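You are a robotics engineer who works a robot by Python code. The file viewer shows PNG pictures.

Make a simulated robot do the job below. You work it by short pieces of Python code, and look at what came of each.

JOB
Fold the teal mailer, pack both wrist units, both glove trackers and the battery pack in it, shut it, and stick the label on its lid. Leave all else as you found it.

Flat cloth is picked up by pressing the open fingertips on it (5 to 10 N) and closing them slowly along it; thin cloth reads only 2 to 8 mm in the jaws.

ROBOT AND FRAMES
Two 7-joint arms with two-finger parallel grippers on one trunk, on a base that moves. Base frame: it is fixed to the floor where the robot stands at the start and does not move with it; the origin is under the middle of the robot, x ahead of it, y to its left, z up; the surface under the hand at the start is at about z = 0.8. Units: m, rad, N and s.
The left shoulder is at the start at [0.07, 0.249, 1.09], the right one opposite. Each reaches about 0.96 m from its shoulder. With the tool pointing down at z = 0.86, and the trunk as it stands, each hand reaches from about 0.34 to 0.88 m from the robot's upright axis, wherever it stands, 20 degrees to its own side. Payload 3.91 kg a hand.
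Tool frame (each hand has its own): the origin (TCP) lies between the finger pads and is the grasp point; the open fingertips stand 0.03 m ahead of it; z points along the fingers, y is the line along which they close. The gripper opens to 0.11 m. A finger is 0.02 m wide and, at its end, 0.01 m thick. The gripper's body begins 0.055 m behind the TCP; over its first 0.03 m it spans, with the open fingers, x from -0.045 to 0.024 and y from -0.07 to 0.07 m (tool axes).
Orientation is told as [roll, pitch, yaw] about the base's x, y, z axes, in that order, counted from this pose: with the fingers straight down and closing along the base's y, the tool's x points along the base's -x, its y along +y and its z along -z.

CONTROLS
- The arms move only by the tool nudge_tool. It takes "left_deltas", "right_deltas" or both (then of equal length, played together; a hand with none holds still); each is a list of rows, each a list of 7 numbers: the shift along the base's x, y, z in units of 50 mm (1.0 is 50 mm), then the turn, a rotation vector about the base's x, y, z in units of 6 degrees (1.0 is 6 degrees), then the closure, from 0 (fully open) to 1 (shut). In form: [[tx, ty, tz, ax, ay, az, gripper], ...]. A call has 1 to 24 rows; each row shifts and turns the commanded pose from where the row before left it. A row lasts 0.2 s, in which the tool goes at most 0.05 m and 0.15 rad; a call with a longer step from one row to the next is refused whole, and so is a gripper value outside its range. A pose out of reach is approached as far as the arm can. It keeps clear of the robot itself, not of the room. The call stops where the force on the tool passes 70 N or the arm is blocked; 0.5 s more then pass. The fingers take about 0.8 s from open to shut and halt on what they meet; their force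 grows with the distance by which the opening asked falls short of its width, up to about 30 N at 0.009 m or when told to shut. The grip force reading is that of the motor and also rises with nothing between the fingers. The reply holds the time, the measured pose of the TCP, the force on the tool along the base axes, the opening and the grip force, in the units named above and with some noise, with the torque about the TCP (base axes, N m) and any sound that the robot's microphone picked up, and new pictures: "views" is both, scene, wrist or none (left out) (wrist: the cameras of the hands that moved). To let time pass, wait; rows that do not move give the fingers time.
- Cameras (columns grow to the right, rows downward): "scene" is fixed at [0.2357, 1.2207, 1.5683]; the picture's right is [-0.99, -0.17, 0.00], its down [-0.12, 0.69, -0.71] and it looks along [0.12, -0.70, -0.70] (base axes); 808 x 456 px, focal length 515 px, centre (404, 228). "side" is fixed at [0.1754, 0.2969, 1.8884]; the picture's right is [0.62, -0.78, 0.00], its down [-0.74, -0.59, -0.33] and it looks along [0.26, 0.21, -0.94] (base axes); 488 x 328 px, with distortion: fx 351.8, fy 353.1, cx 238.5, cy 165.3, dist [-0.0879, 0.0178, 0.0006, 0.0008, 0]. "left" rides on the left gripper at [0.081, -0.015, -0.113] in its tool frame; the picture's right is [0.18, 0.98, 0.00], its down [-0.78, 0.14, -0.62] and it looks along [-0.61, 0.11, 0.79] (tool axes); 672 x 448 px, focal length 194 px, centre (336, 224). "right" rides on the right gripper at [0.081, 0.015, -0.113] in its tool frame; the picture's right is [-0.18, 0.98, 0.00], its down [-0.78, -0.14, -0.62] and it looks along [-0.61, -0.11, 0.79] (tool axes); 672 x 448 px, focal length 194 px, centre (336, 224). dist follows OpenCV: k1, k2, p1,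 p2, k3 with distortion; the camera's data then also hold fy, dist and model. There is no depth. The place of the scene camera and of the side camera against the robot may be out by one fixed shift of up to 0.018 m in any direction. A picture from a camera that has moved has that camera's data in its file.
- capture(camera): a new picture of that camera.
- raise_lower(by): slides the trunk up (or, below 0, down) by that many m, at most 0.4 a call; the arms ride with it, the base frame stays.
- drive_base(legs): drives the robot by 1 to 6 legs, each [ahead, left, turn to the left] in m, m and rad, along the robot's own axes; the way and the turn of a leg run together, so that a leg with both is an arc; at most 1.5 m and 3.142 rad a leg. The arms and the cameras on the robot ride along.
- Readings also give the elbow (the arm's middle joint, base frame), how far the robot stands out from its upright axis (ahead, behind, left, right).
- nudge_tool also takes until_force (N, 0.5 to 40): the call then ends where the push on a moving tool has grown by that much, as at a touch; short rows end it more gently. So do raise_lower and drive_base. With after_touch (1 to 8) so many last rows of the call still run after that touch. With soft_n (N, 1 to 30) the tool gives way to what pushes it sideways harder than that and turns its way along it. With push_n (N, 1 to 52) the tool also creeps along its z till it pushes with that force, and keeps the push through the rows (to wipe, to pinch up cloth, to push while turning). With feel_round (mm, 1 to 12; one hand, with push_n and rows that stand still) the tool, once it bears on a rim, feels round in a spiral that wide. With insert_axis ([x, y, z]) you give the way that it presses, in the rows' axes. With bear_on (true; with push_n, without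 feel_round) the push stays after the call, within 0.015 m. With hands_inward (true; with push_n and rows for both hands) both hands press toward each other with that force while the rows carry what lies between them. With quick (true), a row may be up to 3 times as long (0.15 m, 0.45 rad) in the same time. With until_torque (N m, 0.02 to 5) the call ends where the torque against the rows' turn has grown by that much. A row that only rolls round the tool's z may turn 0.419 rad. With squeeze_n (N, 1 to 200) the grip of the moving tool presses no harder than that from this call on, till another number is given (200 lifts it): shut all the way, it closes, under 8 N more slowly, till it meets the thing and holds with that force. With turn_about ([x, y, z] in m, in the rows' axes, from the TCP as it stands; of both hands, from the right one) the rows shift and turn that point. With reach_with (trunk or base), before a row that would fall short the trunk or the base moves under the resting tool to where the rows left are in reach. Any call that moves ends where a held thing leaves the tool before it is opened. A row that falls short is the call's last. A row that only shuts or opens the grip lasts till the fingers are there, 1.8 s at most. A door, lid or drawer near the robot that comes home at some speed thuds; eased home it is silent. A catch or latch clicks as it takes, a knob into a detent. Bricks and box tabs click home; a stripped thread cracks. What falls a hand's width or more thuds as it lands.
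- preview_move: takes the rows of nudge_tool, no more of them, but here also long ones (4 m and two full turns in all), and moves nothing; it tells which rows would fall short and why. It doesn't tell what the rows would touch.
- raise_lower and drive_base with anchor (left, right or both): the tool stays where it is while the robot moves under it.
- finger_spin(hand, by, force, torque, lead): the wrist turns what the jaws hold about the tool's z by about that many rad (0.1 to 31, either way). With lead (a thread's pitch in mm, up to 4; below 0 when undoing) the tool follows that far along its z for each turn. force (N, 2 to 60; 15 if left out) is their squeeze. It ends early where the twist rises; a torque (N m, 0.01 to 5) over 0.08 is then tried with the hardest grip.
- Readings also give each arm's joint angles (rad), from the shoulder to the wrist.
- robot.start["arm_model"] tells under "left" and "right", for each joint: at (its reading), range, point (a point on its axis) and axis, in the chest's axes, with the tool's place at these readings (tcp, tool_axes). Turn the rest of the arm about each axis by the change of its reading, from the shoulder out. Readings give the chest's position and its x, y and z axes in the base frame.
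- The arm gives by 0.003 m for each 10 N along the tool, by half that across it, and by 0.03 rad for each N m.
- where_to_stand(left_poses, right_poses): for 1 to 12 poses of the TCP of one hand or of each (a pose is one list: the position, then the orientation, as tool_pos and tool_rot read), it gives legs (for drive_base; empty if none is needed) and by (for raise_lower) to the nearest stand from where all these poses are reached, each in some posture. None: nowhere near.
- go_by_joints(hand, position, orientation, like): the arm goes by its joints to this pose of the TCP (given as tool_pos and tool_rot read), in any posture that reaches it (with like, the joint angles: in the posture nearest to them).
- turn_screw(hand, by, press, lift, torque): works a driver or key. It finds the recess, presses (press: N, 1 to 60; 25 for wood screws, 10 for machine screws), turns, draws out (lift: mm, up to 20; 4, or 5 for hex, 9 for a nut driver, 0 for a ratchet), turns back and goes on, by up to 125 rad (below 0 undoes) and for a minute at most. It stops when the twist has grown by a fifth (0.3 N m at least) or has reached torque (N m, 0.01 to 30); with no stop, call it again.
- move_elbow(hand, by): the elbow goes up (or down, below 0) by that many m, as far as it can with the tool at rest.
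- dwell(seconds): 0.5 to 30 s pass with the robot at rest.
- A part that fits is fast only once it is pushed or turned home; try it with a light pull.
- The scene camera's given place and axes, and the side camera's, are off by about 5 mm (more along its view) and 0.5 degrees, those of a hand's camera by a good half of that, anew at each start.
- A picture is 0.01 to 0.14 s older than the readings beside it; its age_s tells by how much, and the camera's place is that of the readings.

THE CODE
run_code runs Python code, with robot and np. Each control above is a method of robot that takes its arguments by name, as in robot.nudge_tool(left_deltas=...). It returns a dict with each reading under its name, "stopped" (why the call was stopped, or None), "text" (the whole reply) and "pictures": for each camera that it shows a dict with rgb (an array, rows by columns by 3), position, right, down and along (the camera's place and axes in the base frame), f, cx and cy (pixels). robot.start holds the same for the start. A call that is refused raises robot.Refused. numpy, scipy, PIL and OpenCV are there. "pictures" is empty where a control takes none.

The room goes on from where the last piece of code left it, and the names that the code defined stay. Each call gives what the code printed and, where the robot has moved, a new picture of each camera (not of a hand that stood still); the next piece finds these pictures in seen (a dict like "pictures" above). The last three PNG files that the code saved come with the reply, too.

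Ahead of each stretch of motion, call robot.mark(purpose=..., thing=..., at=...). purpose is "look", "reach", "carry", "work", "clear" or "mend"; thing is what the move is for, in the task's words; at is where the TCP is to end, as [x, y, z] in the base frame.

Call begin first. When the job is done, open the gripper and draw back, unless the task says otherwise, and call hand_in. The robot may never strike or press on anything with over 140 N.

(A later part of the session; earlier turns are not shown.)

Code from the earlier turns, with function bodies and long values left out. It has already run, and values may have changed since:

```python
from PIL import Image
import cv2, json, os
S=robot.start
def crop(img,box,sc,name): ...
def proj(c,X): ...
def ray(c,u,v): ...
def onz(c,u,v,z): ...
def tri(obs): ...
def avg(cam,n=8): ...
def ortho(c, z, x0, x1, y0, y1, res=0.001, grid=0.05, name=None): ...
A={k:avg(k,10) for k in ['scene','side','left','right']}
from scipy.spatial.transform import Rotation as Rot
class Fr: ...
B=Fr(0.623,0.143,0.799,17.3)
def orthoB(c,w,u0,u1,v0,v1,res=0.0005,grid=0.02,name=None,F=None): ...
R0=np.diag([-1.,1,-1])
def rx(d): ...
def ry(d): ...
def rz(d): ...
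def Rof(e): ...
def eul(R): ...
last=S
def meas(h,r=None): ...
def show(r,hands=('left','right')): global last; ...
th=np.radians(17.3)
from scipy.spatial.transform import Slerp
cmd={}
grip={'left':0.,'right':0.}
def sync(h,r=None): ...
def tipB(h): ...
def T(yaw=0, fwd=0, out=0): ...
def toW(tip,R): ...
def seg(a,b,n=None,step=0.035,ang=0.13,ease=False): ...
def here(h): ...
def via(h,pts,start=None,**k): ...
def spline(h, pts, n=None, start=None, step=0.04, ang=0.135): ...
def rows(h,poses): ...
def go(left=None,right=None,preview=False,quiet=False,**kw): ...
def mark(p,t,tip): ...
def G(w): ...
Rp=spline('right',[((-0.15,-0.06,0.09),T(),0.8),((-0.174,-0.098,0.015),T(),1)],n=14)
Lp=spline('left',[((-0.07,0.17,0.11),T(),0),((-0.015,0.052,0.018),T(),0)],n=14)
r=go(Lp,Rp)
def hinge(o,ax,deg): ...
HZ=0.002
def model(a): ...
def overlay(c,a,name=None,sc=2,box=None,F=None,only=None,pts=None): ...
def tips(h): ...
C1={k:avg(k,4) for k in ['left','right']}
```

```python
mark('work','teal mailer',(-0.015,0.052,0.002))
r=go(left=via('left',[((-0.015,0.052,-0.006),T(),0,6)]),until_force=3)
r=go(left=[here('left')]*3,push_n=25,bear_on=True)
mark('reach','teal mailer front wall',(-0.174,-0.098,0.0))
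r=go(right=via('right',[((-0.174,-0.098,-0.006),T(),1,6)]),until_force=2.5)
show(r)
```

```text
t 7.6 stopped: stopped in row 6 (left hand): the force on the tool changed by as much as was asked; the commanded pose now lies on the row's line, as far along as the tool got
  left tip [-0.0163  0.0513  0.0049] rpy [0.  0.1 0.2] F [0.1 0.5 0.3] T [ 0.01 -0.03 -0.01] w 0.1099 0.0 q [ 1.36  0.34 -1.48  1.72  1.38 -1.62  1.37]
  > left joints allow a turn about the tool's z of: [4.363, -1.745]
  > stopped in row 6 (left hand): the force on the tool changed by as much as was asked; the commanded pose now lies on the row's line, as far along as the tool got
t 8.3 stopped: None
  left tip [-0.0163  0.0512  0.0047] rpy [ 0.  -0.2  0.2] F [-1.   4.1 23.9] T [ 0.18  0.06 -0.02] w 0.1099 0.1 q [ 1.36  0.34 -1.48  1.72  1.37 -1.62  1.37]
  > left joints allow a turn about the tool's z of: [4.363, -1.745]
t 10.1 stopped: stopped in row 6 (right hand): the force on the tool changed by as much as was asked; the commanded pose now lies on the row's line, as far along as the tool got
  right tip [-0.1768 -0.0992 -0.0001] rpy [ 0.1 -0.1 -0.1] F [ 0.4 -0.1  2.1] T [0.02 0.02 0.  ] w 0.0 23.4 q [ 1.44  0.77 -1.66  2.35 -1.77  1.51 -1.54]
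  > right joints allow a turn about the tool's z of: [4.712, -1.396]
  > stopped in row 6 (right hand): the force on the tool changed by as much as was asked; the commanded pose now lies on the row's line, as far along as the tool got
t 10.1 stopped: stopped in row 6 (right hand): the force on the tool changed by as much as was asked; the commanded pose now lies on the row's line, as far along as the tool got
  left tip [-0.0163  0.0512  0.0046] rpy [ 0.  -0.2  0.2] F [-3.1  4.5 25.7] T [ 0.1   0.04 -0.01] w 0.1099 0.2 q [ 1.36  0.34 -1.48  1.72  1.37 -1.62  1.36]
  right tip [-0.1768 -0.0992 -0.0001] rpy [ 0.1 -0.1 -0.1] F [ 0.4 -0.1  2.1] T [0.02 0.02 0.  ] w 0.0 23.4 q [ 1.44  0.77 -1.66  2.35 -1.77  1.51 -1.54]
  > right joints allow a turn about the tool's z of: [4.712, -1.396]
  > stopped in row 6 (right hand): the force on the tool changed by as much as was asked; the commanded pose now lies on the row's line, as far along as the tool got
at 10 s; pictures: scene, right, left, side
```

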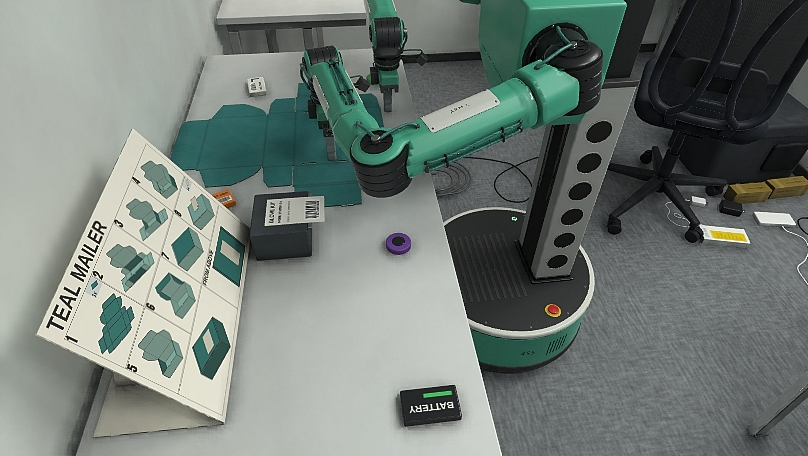

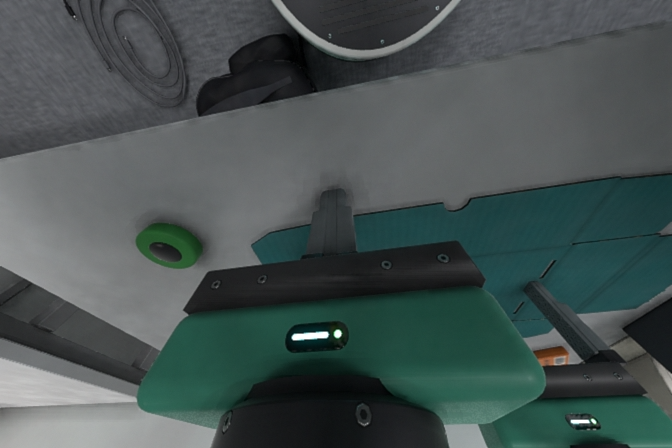

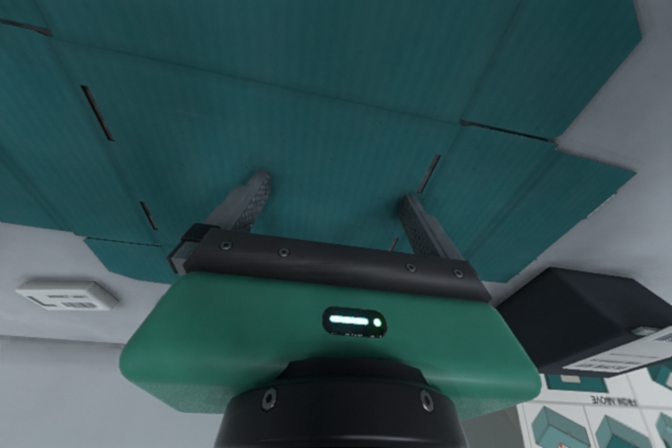

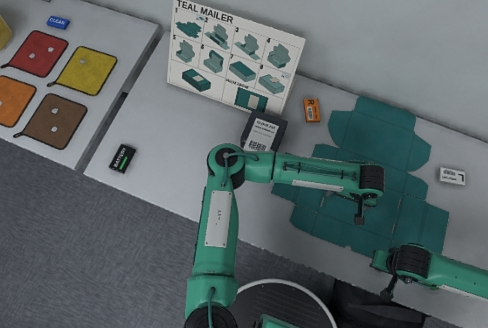

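```python
mark('work','teal mailer front wall',(-0.163,-0.099,0.0))
p,R=tipB('right')
r=go(right=via('right',[(p+[0.019,0,-0.0003],R,1,10)]),until_force=7)
show(r,('left',))
```

```text
t 12.3 stopped: stopped in row 8 (right hand): the force on the tool changed by as much as was asked; the commanded pose now lies on the row's line, as far along as the tool got
  right tip [-0.1662 -0.0991  0.0001] rpy [ 0.2  0.3 -0.1] F [-0.6 -0.5  2.1] T [-0.04  0.02 -0.01] w 0.0 23.3 q [ 1.44  0.77 -1.65  2.32 -1.76  1.51 -1.57]
  > right joints allow a turn about the tool's z of: [4.712, -1.396]
  > stopped in row 8 (right hand): the force on the tool changed by as much as was asked; the commanded pose now lies on the row's line, as far along as the tool got
t 12.3 stopped: stopped in row 8 (right hand): the force on the tool changed by as much as was asked; the commanded pose now lies on the row's line, as far along as the tool got
  left tip [-0.0158  0.0511  0.0046] rpy [ 0.  -0.2  0.4] F [-1.3  3.3 25.8] T [0.12 0.04 0.1 ] w 0.1099 0.0 q [ 1.36  0.34 -1.48  1.72  1.37 -1.62  1.37]
  > right joints allow a turn about the tool's z of: [4.712, -1.396]
  > stopped in row 8 (right hand): the force on the tool changed by as much as was asked; the commanded pose now lies on the row's line, as far along as the tool got
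at 12 s; pictures: scene, right, side
```

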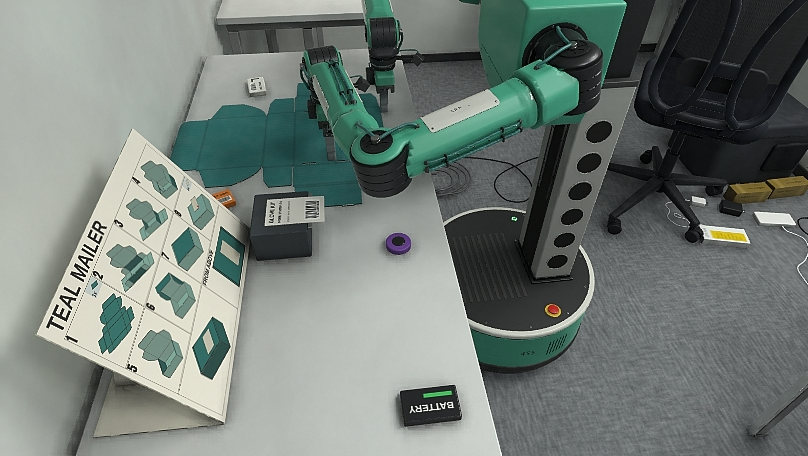

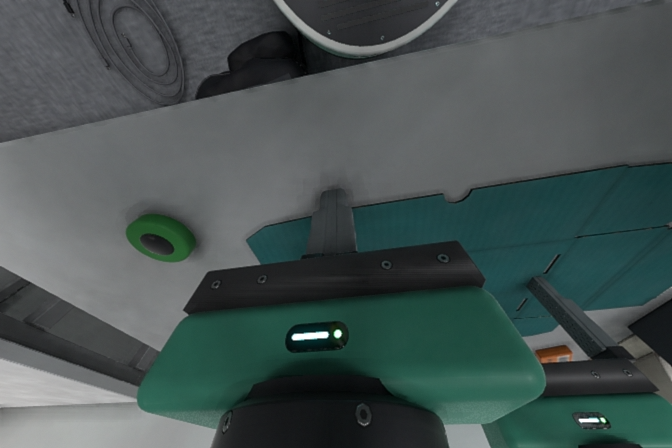

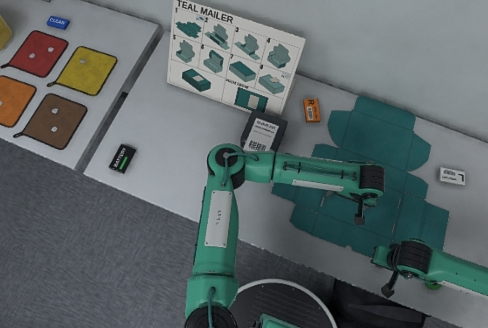

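```python
p,R=tipB('right'); uh=p[0]+0.074
arc=lambda ph,rad,dz=0:(np.array([uh-rad*np.cos(np.radians(ph)),p[1],0.074*np.sin(np.radians(ph))+dz]),R,1)
P_=[arc(0,0.0712),arc(0,0.071)]+[arc(a,0.071) for a in (2,5,10,16,23,30)]
mark('work','teal mailer front wall',P_[-1][0])
r=go(right=P_)
show(r,('left',))
```

```text
t 14.9 stopped: None
  right tip [-0.1527 -0.0998  0.0363] rpy [ 0.  -0.2 -0.2] F [ 0.1  0.6 -0.6] T [-0.01 -0.01 -0.01] w 0.0 22.8 q [ 1.5   0.76 -1.59  2.31 -1.66  1.55 -1.6 ]
  > right joints allow a turn about the tool's z of: [4.538, -1.396]
t 14.9 stopped: None
  left tip [-0.0164  0.0513  0.0029] rpy [ 0.1 -0.2  0.5] F [ 0.3  3.6 24.9] T [0.15 0.05 0.15] w 0.1099 0.0 q [ 1.36  0.34 -1.48  1.72  1.37 -1.62  1.37]
  > right joints allow a turn about the tool's z of: [4.538, -1.396]
at 15 s; pictures: scene, right, side
```

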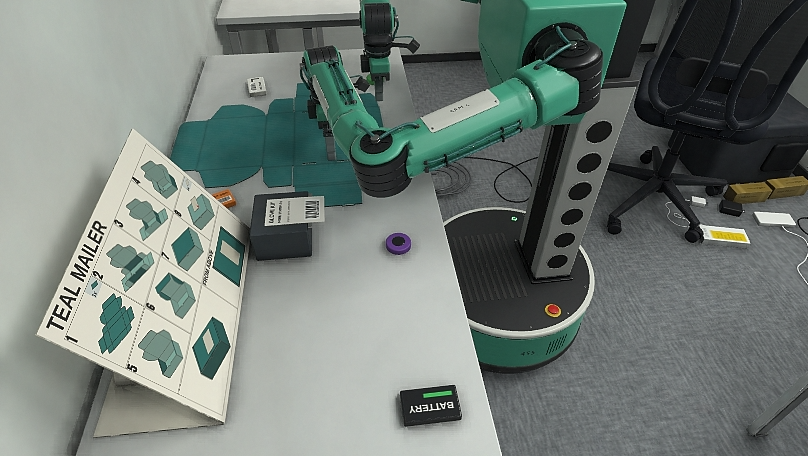

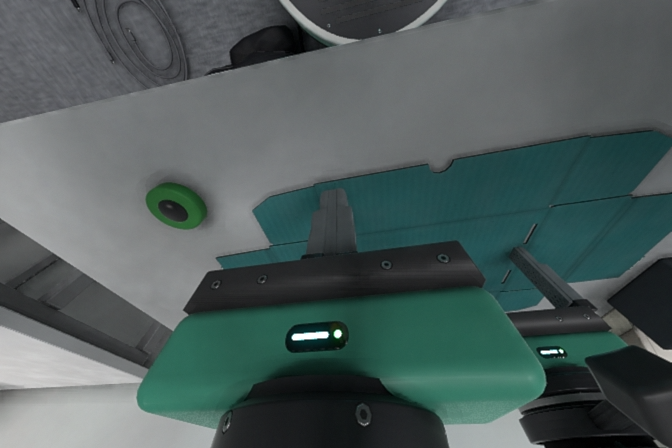

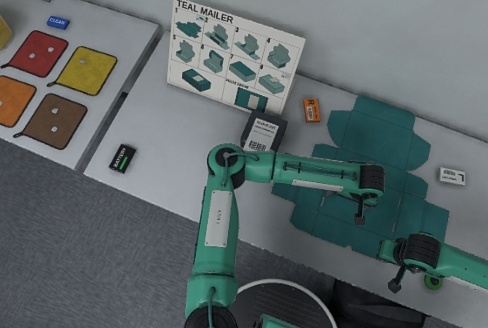

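```python
C2={k:avg(k,4) for k in ['left','right','scene']}
overlay(C2['right'],{},'a.png',3,(200,100,672,330),pts=tips('right')+tips('left'))
overlay(C2['left'],{},'b.png',2,(0,0,672,300),pts=tips('left'))
a=cv2.resize(A['scene']['rgb'][70:220,280:410],None,fx=6,fy=6,interpolation=cv2.INTER_CUBIC); b=cv2.resize(C2['scene']['rgb'][70:220,280:410],None,fx=6,fy=6,interpolation=cv2.INTER_CUBIC)
Image.fromarray(np.hstack([a,b])).save('c.png')
```

```text
at 15 s; pictures: a.png, b.png, c.png
```

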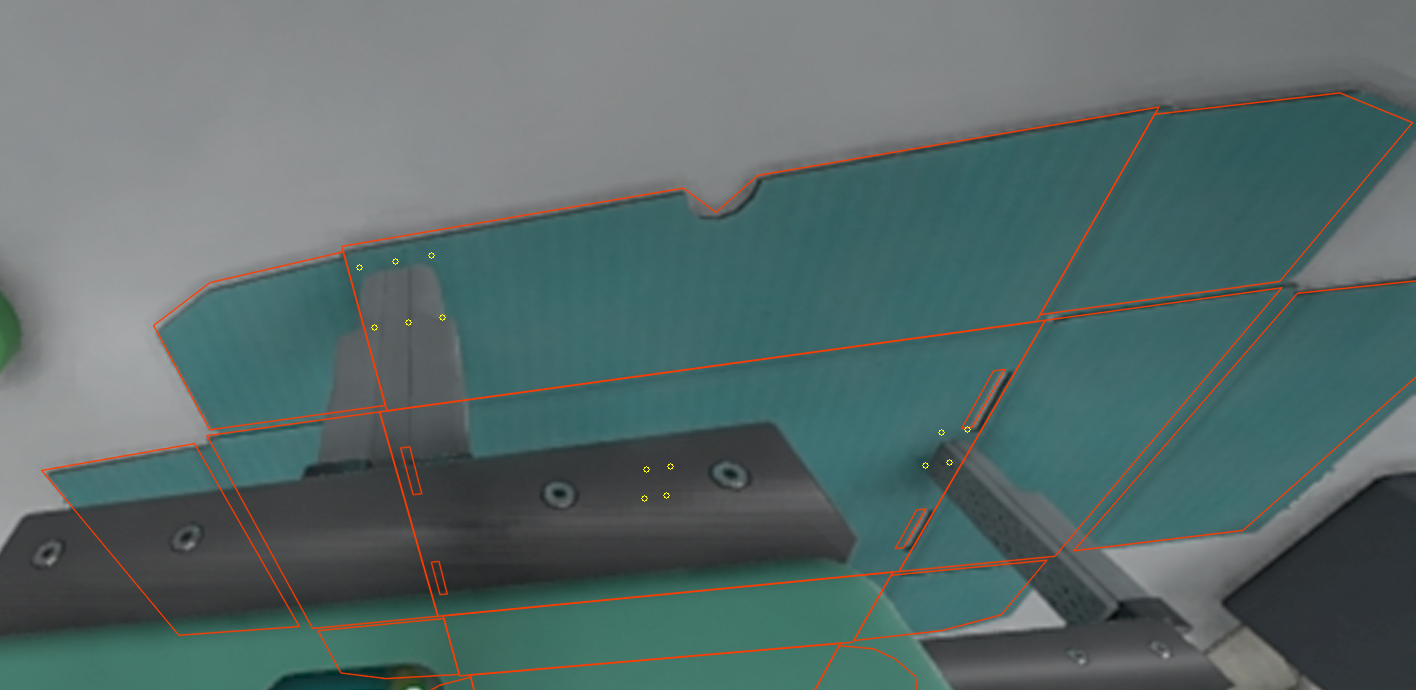

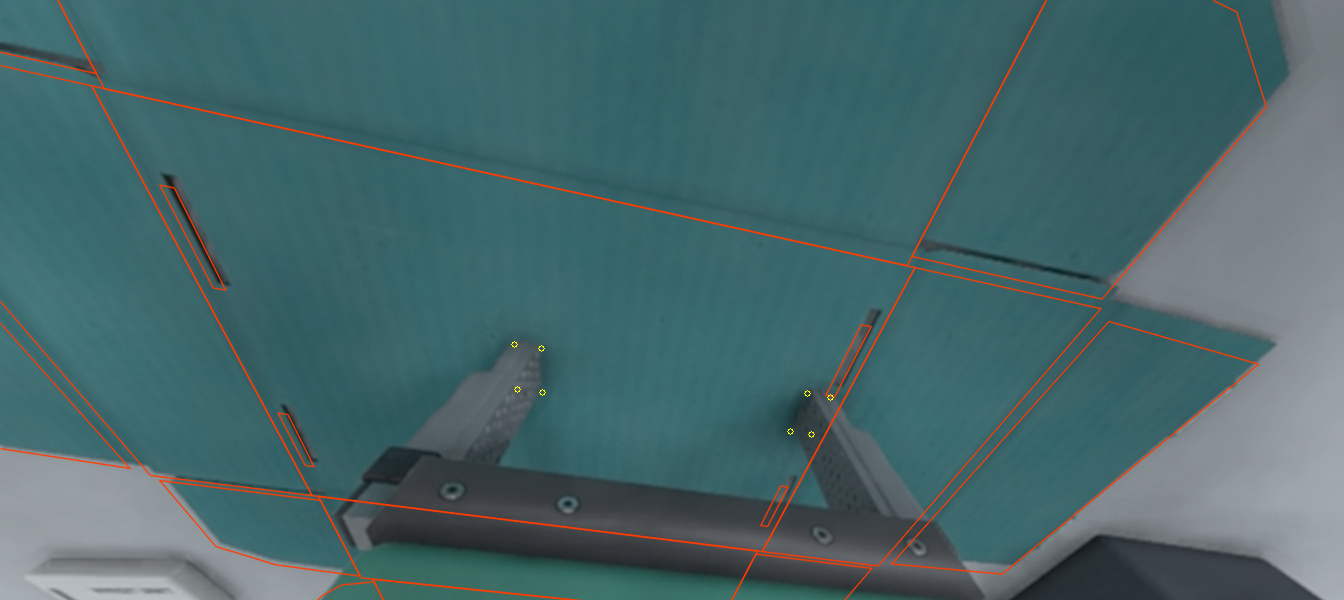

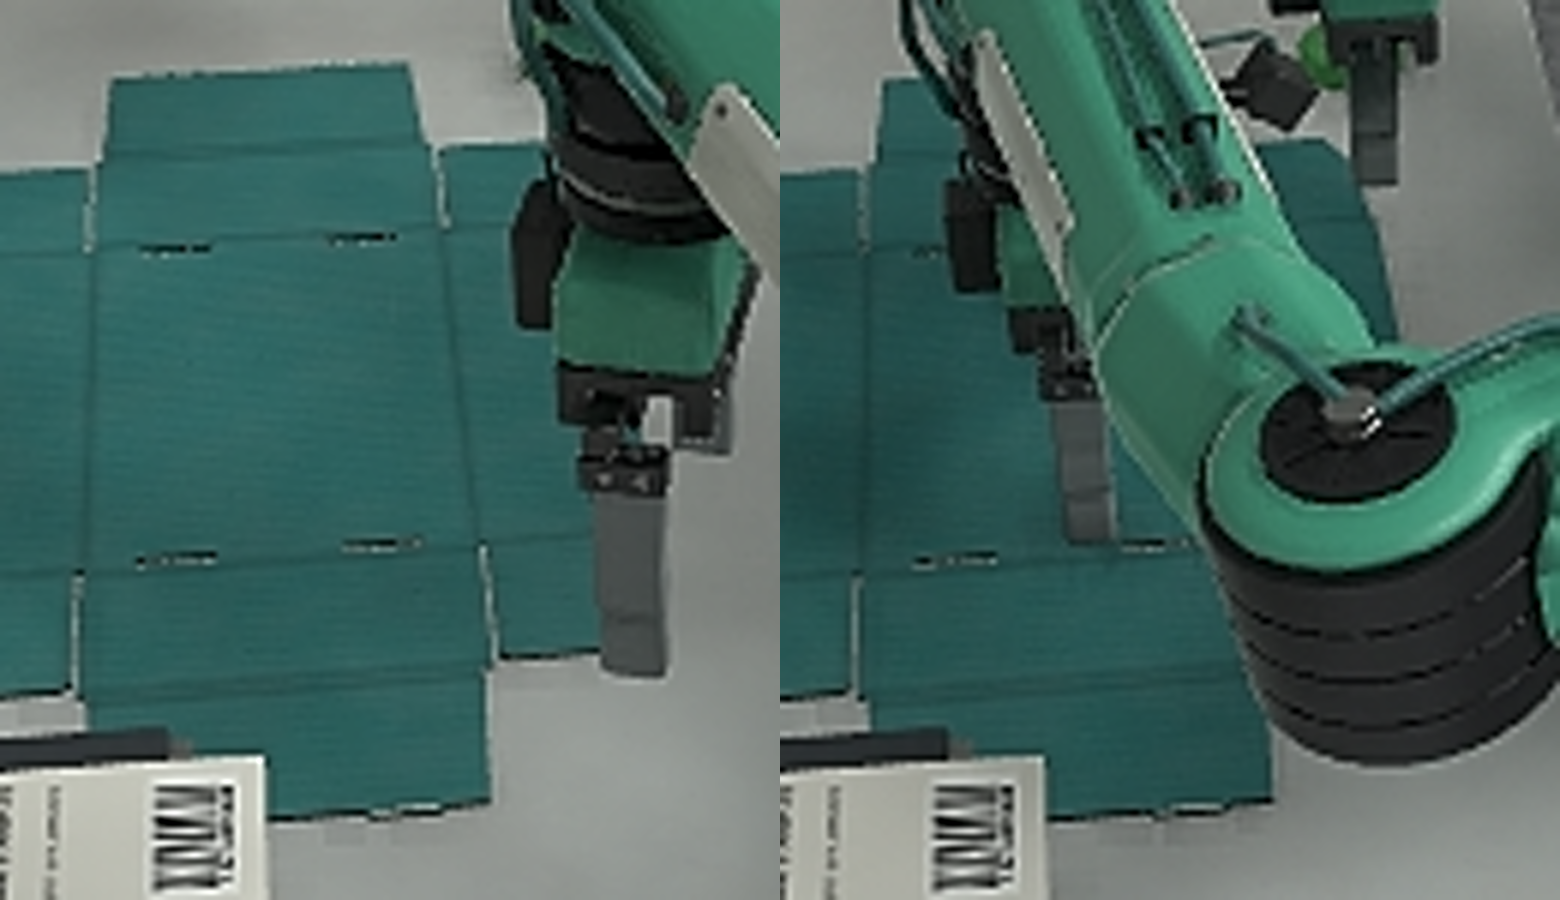

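```python
mark('mend','teal mailer front wall',(-0.162,-0.099,0.0))
r=go(right=spline('right',[((-0.170,-0.099,0.015),T(),1),((-0.171,-0.099,0.003),T(),1)],n=4)+via('right',[((-0.170,-0.099,-0.0008),T(),1,2)],start=((-0.171,-0.099,0.003),T(),1)))
r=go(right=via('right',[((-0.1605,-0.099,-0.0008),T(),1,4)])+[((-0.1605,-0.099,-0.0008),T(),1)]*2)
show(r,('left',))
```

```text
t 16.4 stopped: None
  right tip [-0.1702 -0.0992  0.0008] rpy [ 0.1 -0.2 -0.1] F [-0.5  0.1  4.7] T [0.02 0.06 0.  ] w 0.0 23.3 q [ 1.43  0.76 -1.64  2.34 -1.77  1.52 -1.56]
  > right joints allow a turn about the tool's z of: [4.712, -1.396]
t 17.7 stopped: None
  right tip [-0.1643 -0.0987  0.0009] rpy [0.  0.2 0.1] F [-13.2  -2.3   4.4] T [0.04 0.34 0.01] w 0.0 23.5 q [ 1.43  0.76 -1.64  2.31 -1.76  1.52 -1.58]
  > right joints allow a turn about the tool's z of: [4.712, -1.396]
t 17.7 stopped: None
  left tip [-0.0162  0.0512  0.0029] rpy [ 0.1 -0.3  0.5] F [ 2.2  1.8 23.9] T [ 0.17 -0.01  0.22] w 0.1099 0.1 q [ 1.36  0.34 -1.48  1.71  1.37 -1.62  1.37]
  > right joints allow a turn about the tool's z of: [4.712, -1.396]
at 18 s; pictures: scene, right, side
```

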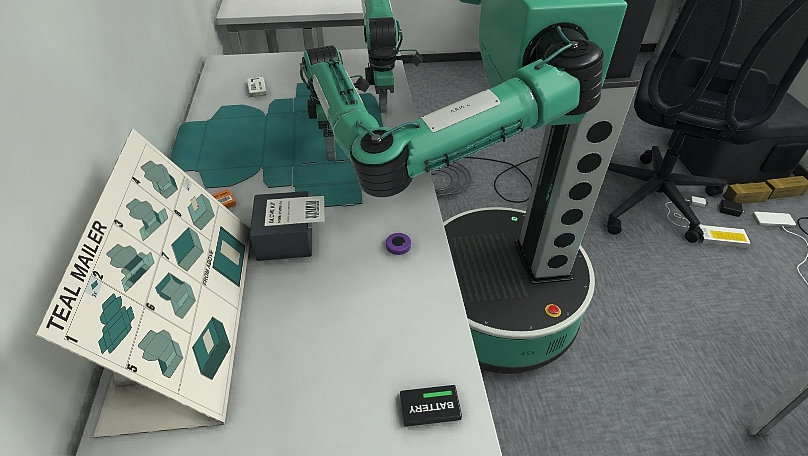

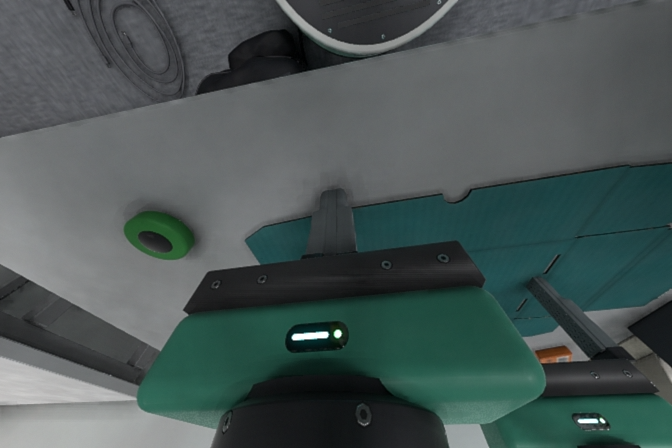

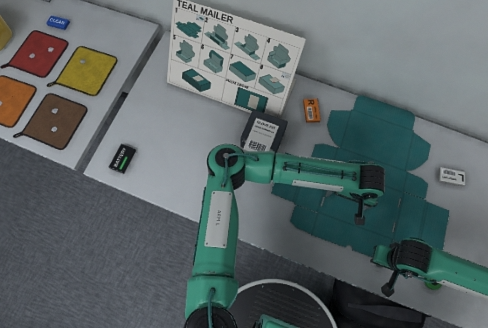

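```python
mark('work','teal mailer front wall',(-0.160,-0.099,0.006))
r=go(right=via('right',[((-0.160,-0.099,0.006),T(),1,4)])+[((-0.160,-0.099,0.006),T(),1)]*2)
show(r,('left',))
overlay(avg('right',2),{},'a.png',3,(200,100,672,330))
```

```text
t 19.0 stopped: None
  right tip [-0.1619 -0.0986  0.0051] rpy [-0.3  0.1  0.1] F [-9.2 -3.1 -0.7] T [-0.07  0.22 -0.06] w 0.0 23.3 q [ 1.44  0.76 -1.63  2.31 -1.75  1.53 -1.58]
  > right joints allow a turn about the tool's z of: [4.712, -1.396]
t 19.0 stopped: None
  left tip [-0.0145  0.0508  0.0042] rpy [-0.  -0.3  0.9] F [ 2.6  3.1 23.7] T [0.09 0.   0.28] w 0.1099 0.2 q [ 1.36  0.34 -1.48  1.72  1.37 -1.62  1.37]
  > right joints allow a turn about the tool's z of: [4.712, -1.396]
at 19 s; pictures: scene, right, side, a.png
```

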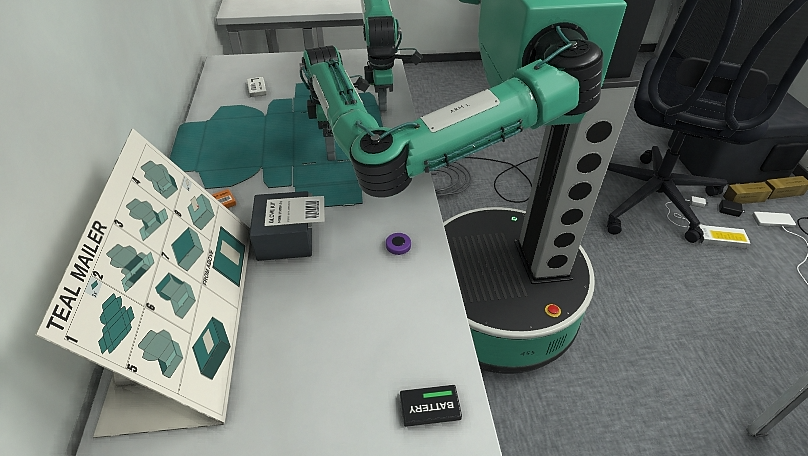

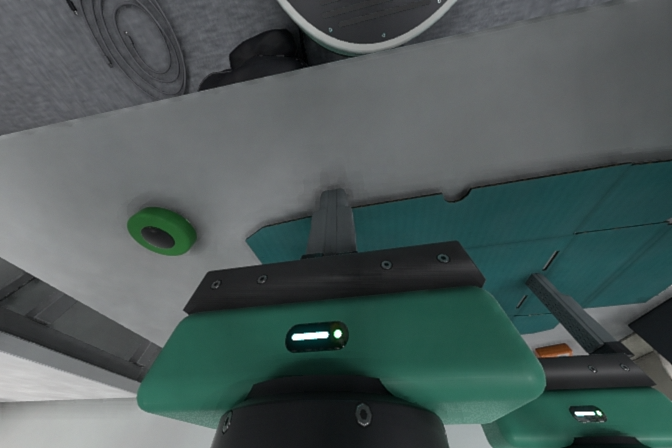

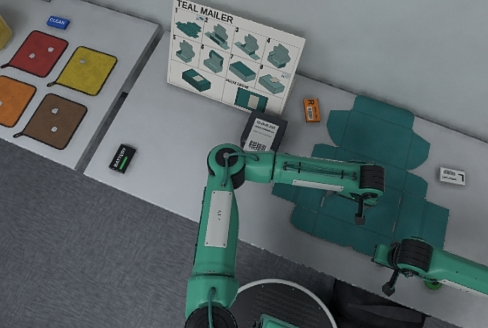

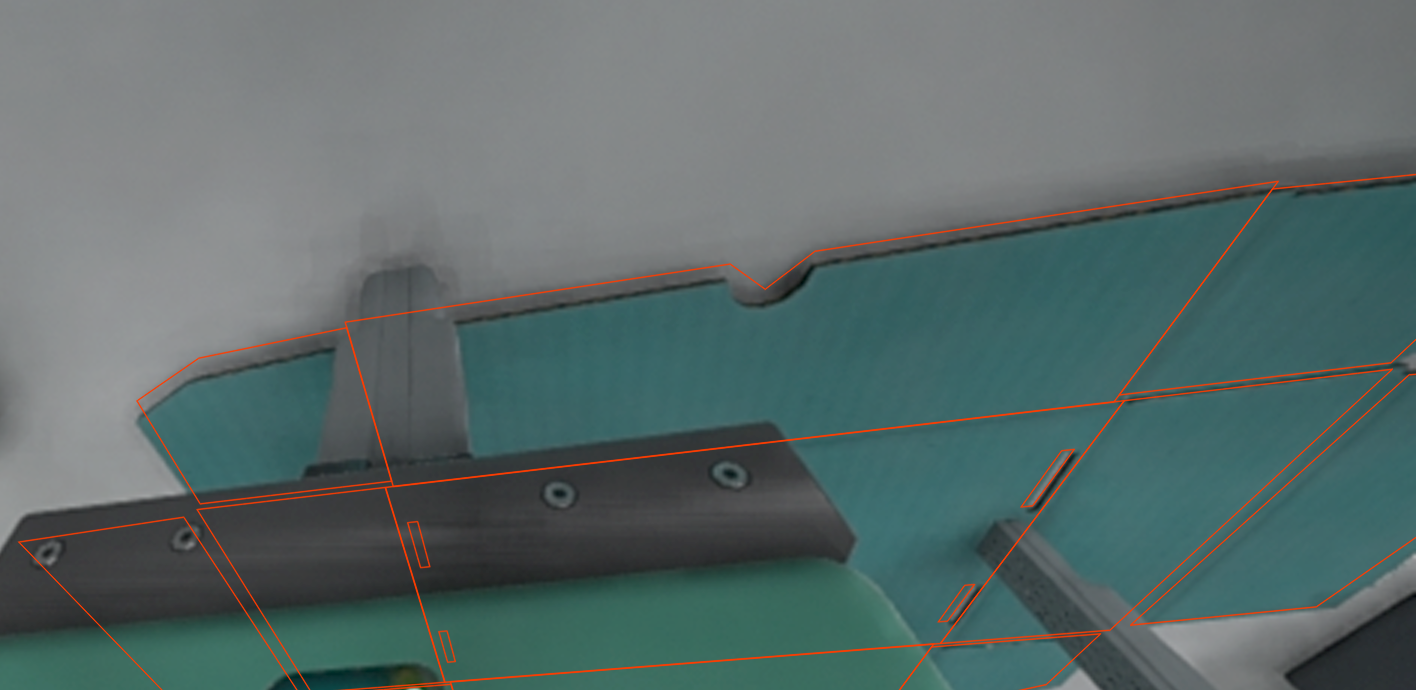

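```python
def arcF(ph,ex): return (np.array([-0.160+0.074*(np.cos(np.radians(4))-np.cos(np.radians(ph)))+ex,-0.099,0.074*np.sin(np.radians(ph))+0.0005]),T(),1)
P_=[arcF(a,e) for a,e in ((6,.0004),(9,.0008),(12,.0012),(15,.0016),(18,.002),(20,.0022),(20,.0022),(20,.0022))]
mark('work','teal mailer front wall',P_[-1][0])
r=go(right=P_)
show(r,('left',))
overlay(avg('right',2),{'F':20},'a.png',3,(200,100,672,330))
```

```text
t 20.7 stopped: None
  right tip [-0.1525 -0.0979  0.0263] rpy [ 0.  -0.5 -0.2] F [-0.8 -0.2 -0.2] T [ 0.01 -0.01  0.  ] w 0.0 23.3 q [ 1.48  0.76 -1.62  2.31 -1.7   1.54 -1.59]
  > right joints allow a turn about the tool's z of: [4.538, -1.396]
t 20.7 stopped: None
  left tip [-0.0143  0.0507  0.0042] rpy [-0.  -0.3  0.9] F [ 1.9  2.1 25.4] T [ 0.11 -0.    0.36] w 0.1098 0.1 q [ 1.36  0.34 -1.48  1.72  1.37 -1.62  1.38]
  > right joints allow a turn about the tool's z of: [4.538, -1.396]
at 21 s; pictures: scene, right, side, a.png
```

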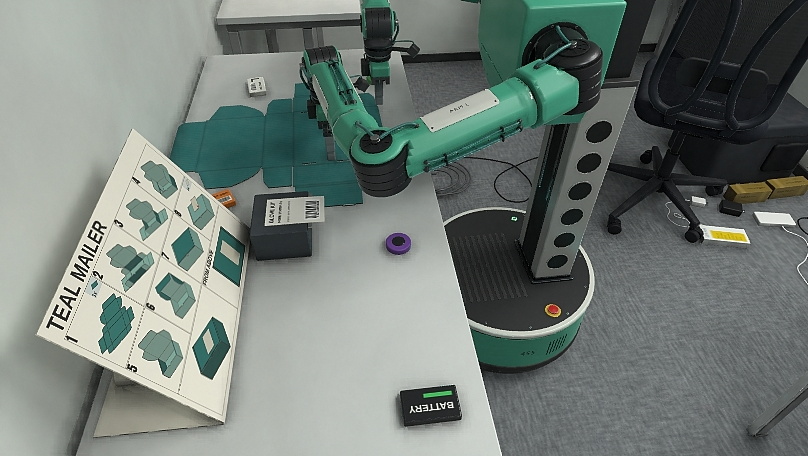

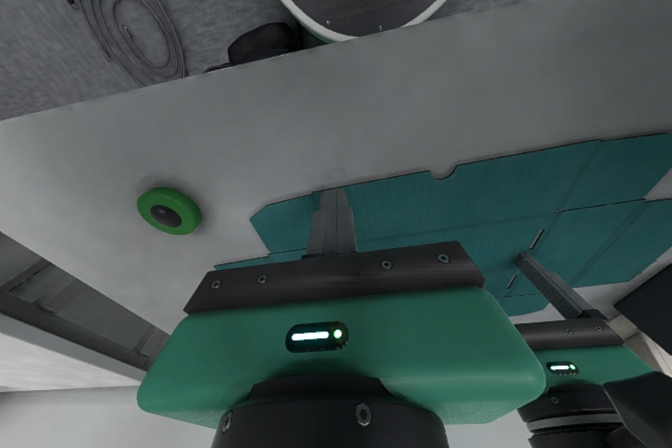

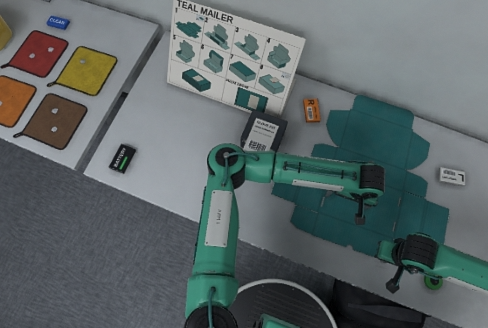

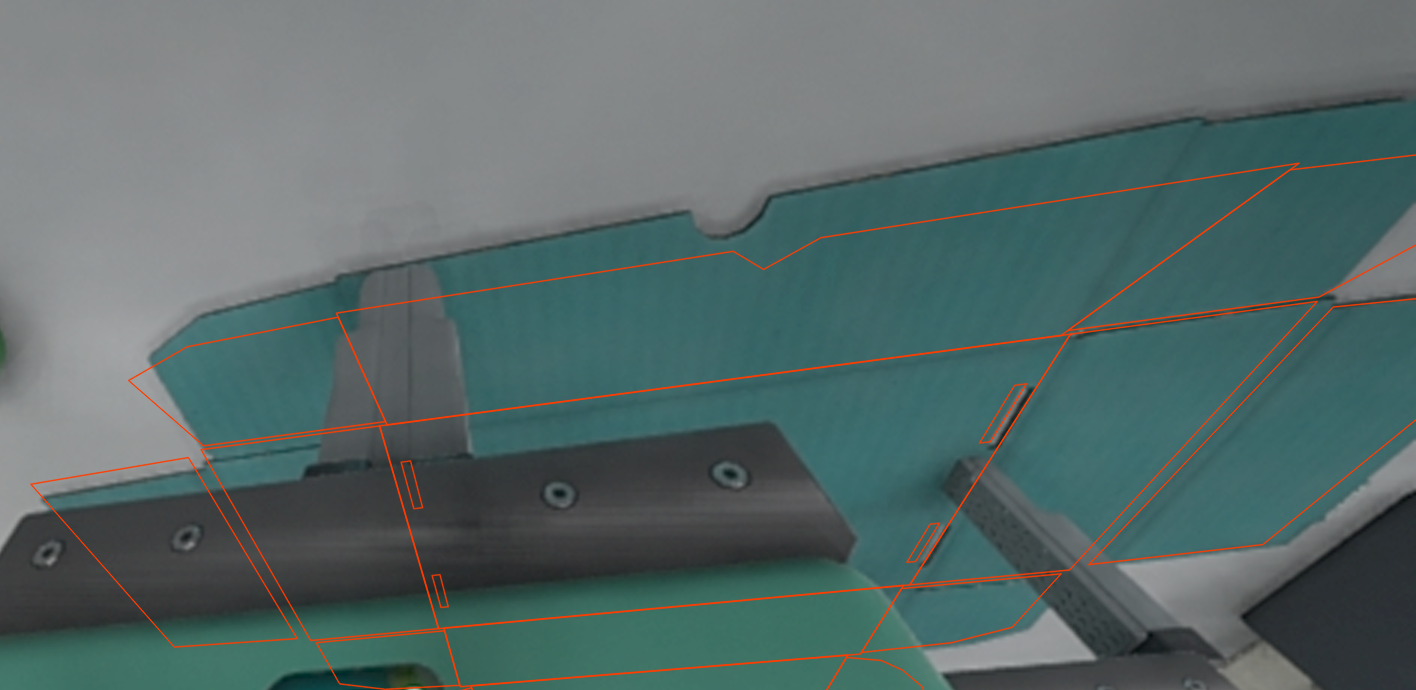

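```python
vv=-0.072
mark('mend','teal mailer front wall',(-0.159,vv,0.0))
P_=spline('right',[((-0.166,-0.085,0.014),T(),1),((-0.169,vv,0.003),T(),1)],n=4)+[((-0.168,vv,-0.0006),T(),1),((-0.165,vv,-0.0006),T(),1),((-0.162,vv,-0.0006),T(),1),((-0.159,vv,-0.0006),T(),1)]
def scoopF(tau,u0,ex,t=0.003,L=0.074):
    a=np.radians(tau); Cw=0.02*np.sin(a)+t*np.cos(a); ph=np.arcsin(max(0,Cw-t)/L)
    Cu=u0+0.01+L*(1-np.cos(ph))+t*np.sin(ph)+ex
    return (np.array([Cu-0.01*np.cos(a)+t*np.sin(a),vv,0.01*np.sin(a)-0.0002]),T(0,tau),1)
P_+=[scoopF(a,-0.159,a/45*0.002) for a in (3,8,14,20,26,32,38,44)]
P_+=[P_[-1]]*2
go(right=P_,preview=True)
r=go(right=P_)
show(r,('left',))
overlay(avg('right',2),{'F':10},'a.png',2)
```

```text
18 rows; right hand would fall short: row 15, 16 (row 15: joint 4 at its end (1 is at the shoulder); short by 0.002 m and 0.087 rad; the last pose is in reach with the trunk moved by 0.05 m; with reach_with the robot looks for a place from which the rows are in reach)
t 23.9 stopped: None
  right tip [-0.1562 -0.0711  0.006 ] rpy [ -0.2 -30.3   0.1] F [-11.7  -4.3   6.9] T [-0.07  0.23 -0.07] w 0.0 23.3 q [ 1.41  0.62 -1.8   2.52 -2.4   1.68 -1.22]
  > right hand out of reach, approached as far as the arm can: row 15 (row 15: joint 4 at its end (1 is at the shoulder); short by 0.002 m and 0.087 rad)
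  > right joints allow a turn about the tool's z of: [4.712, -2.443]
t 23.9 stopped: None
  left tip [-0.0134  0.0501  0.0026] rpy [ 0.1 -0.6  0.9] F [ 4.4  2.3 23.8] T [ 0.04 -0.08  0.29] w 0.1098 0.2 q [ 1.36  0.34 -1.48  1.71  1.36 -1.62  1.37]
  > right hand out of reach, approached as far as the arm can: row 15 (row 15: joint 4 at its end (1 is at the shoulder); short by 0.002 m and 0.087 rad)
  > right joints allow a turn about the tool's z of: [4.712, -2.443]
at 24 s; pictures: scene, right, side, a.png
```

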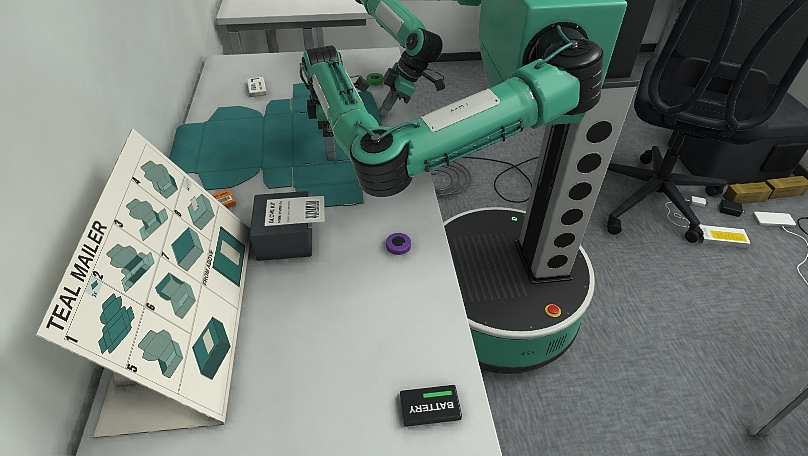

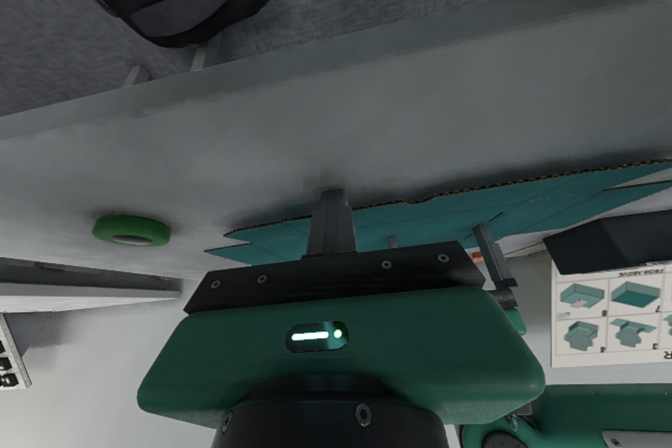

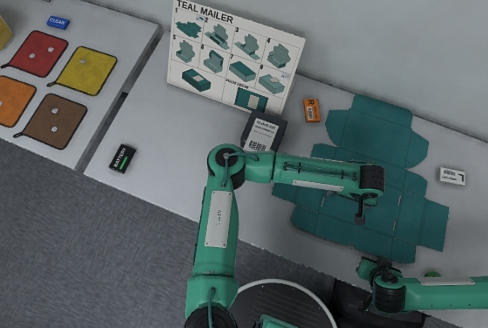

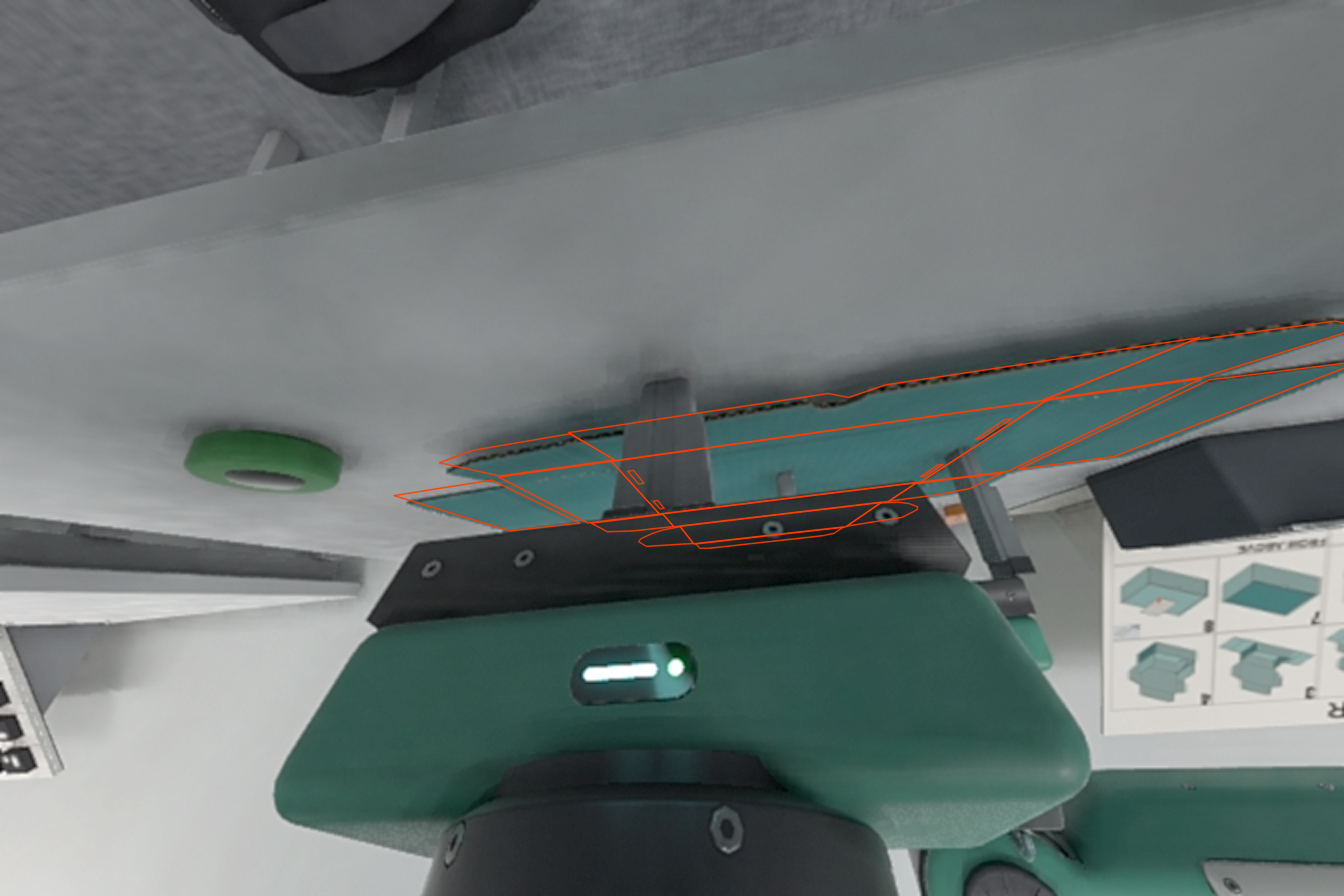

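```python
sync('right'); p,R=tipB('right')
P_=[(p+[0.074*(np.cos(np.radians(8))-np.cos(np.radians(a)))+e,0,0.074*(np.sin(np.radians(a))-np.sin(np.radians(8)))],R,1) for a,e in ((11,.001),(15,.002),(20,.004),(24,.007),(27,.011),(27,.011),(27,.011))]
mark('work','teal mailer front wall',P_[-1][0]); print(P_[-1][0])
r=go(right=P_)
show(r,('left',))
overlay(avg('left',2),{'F':35},'a.png',2)
```

```text
[-0.1379 -0.0711  0.0293]
t 25.4 stopped: None
  right tip [-0.1334 -0.0715  0.0271] rpy [ -0.1 -30.4   0.3] F [-6.7  0.7 -0.3] T [0.01 0.05 0.02] w 0.0 23.4 q [ 1.46  0.64 -1.75  2.49 -2.33  1.66 -1.27]
  > right joints allow a turn about the tool's z of: [4.712, -2.443]
t 25.4 stopped: None
  left tip [-0.013   0.05    0.0026] rpy [ 0.1 -0.5  0.9] F [ 5.7  0.5 24. ] T [ 0.17 -0.03  0.39] w 0.1099 0.1 q [ 1.36  0.34 -1.48  1.71  1.36 -1.62  1.38]
  > right joints allow a turn about the tool's z of: [4.712, -2.443]
at 25 s; pictures: scene, right, side, a.png
```

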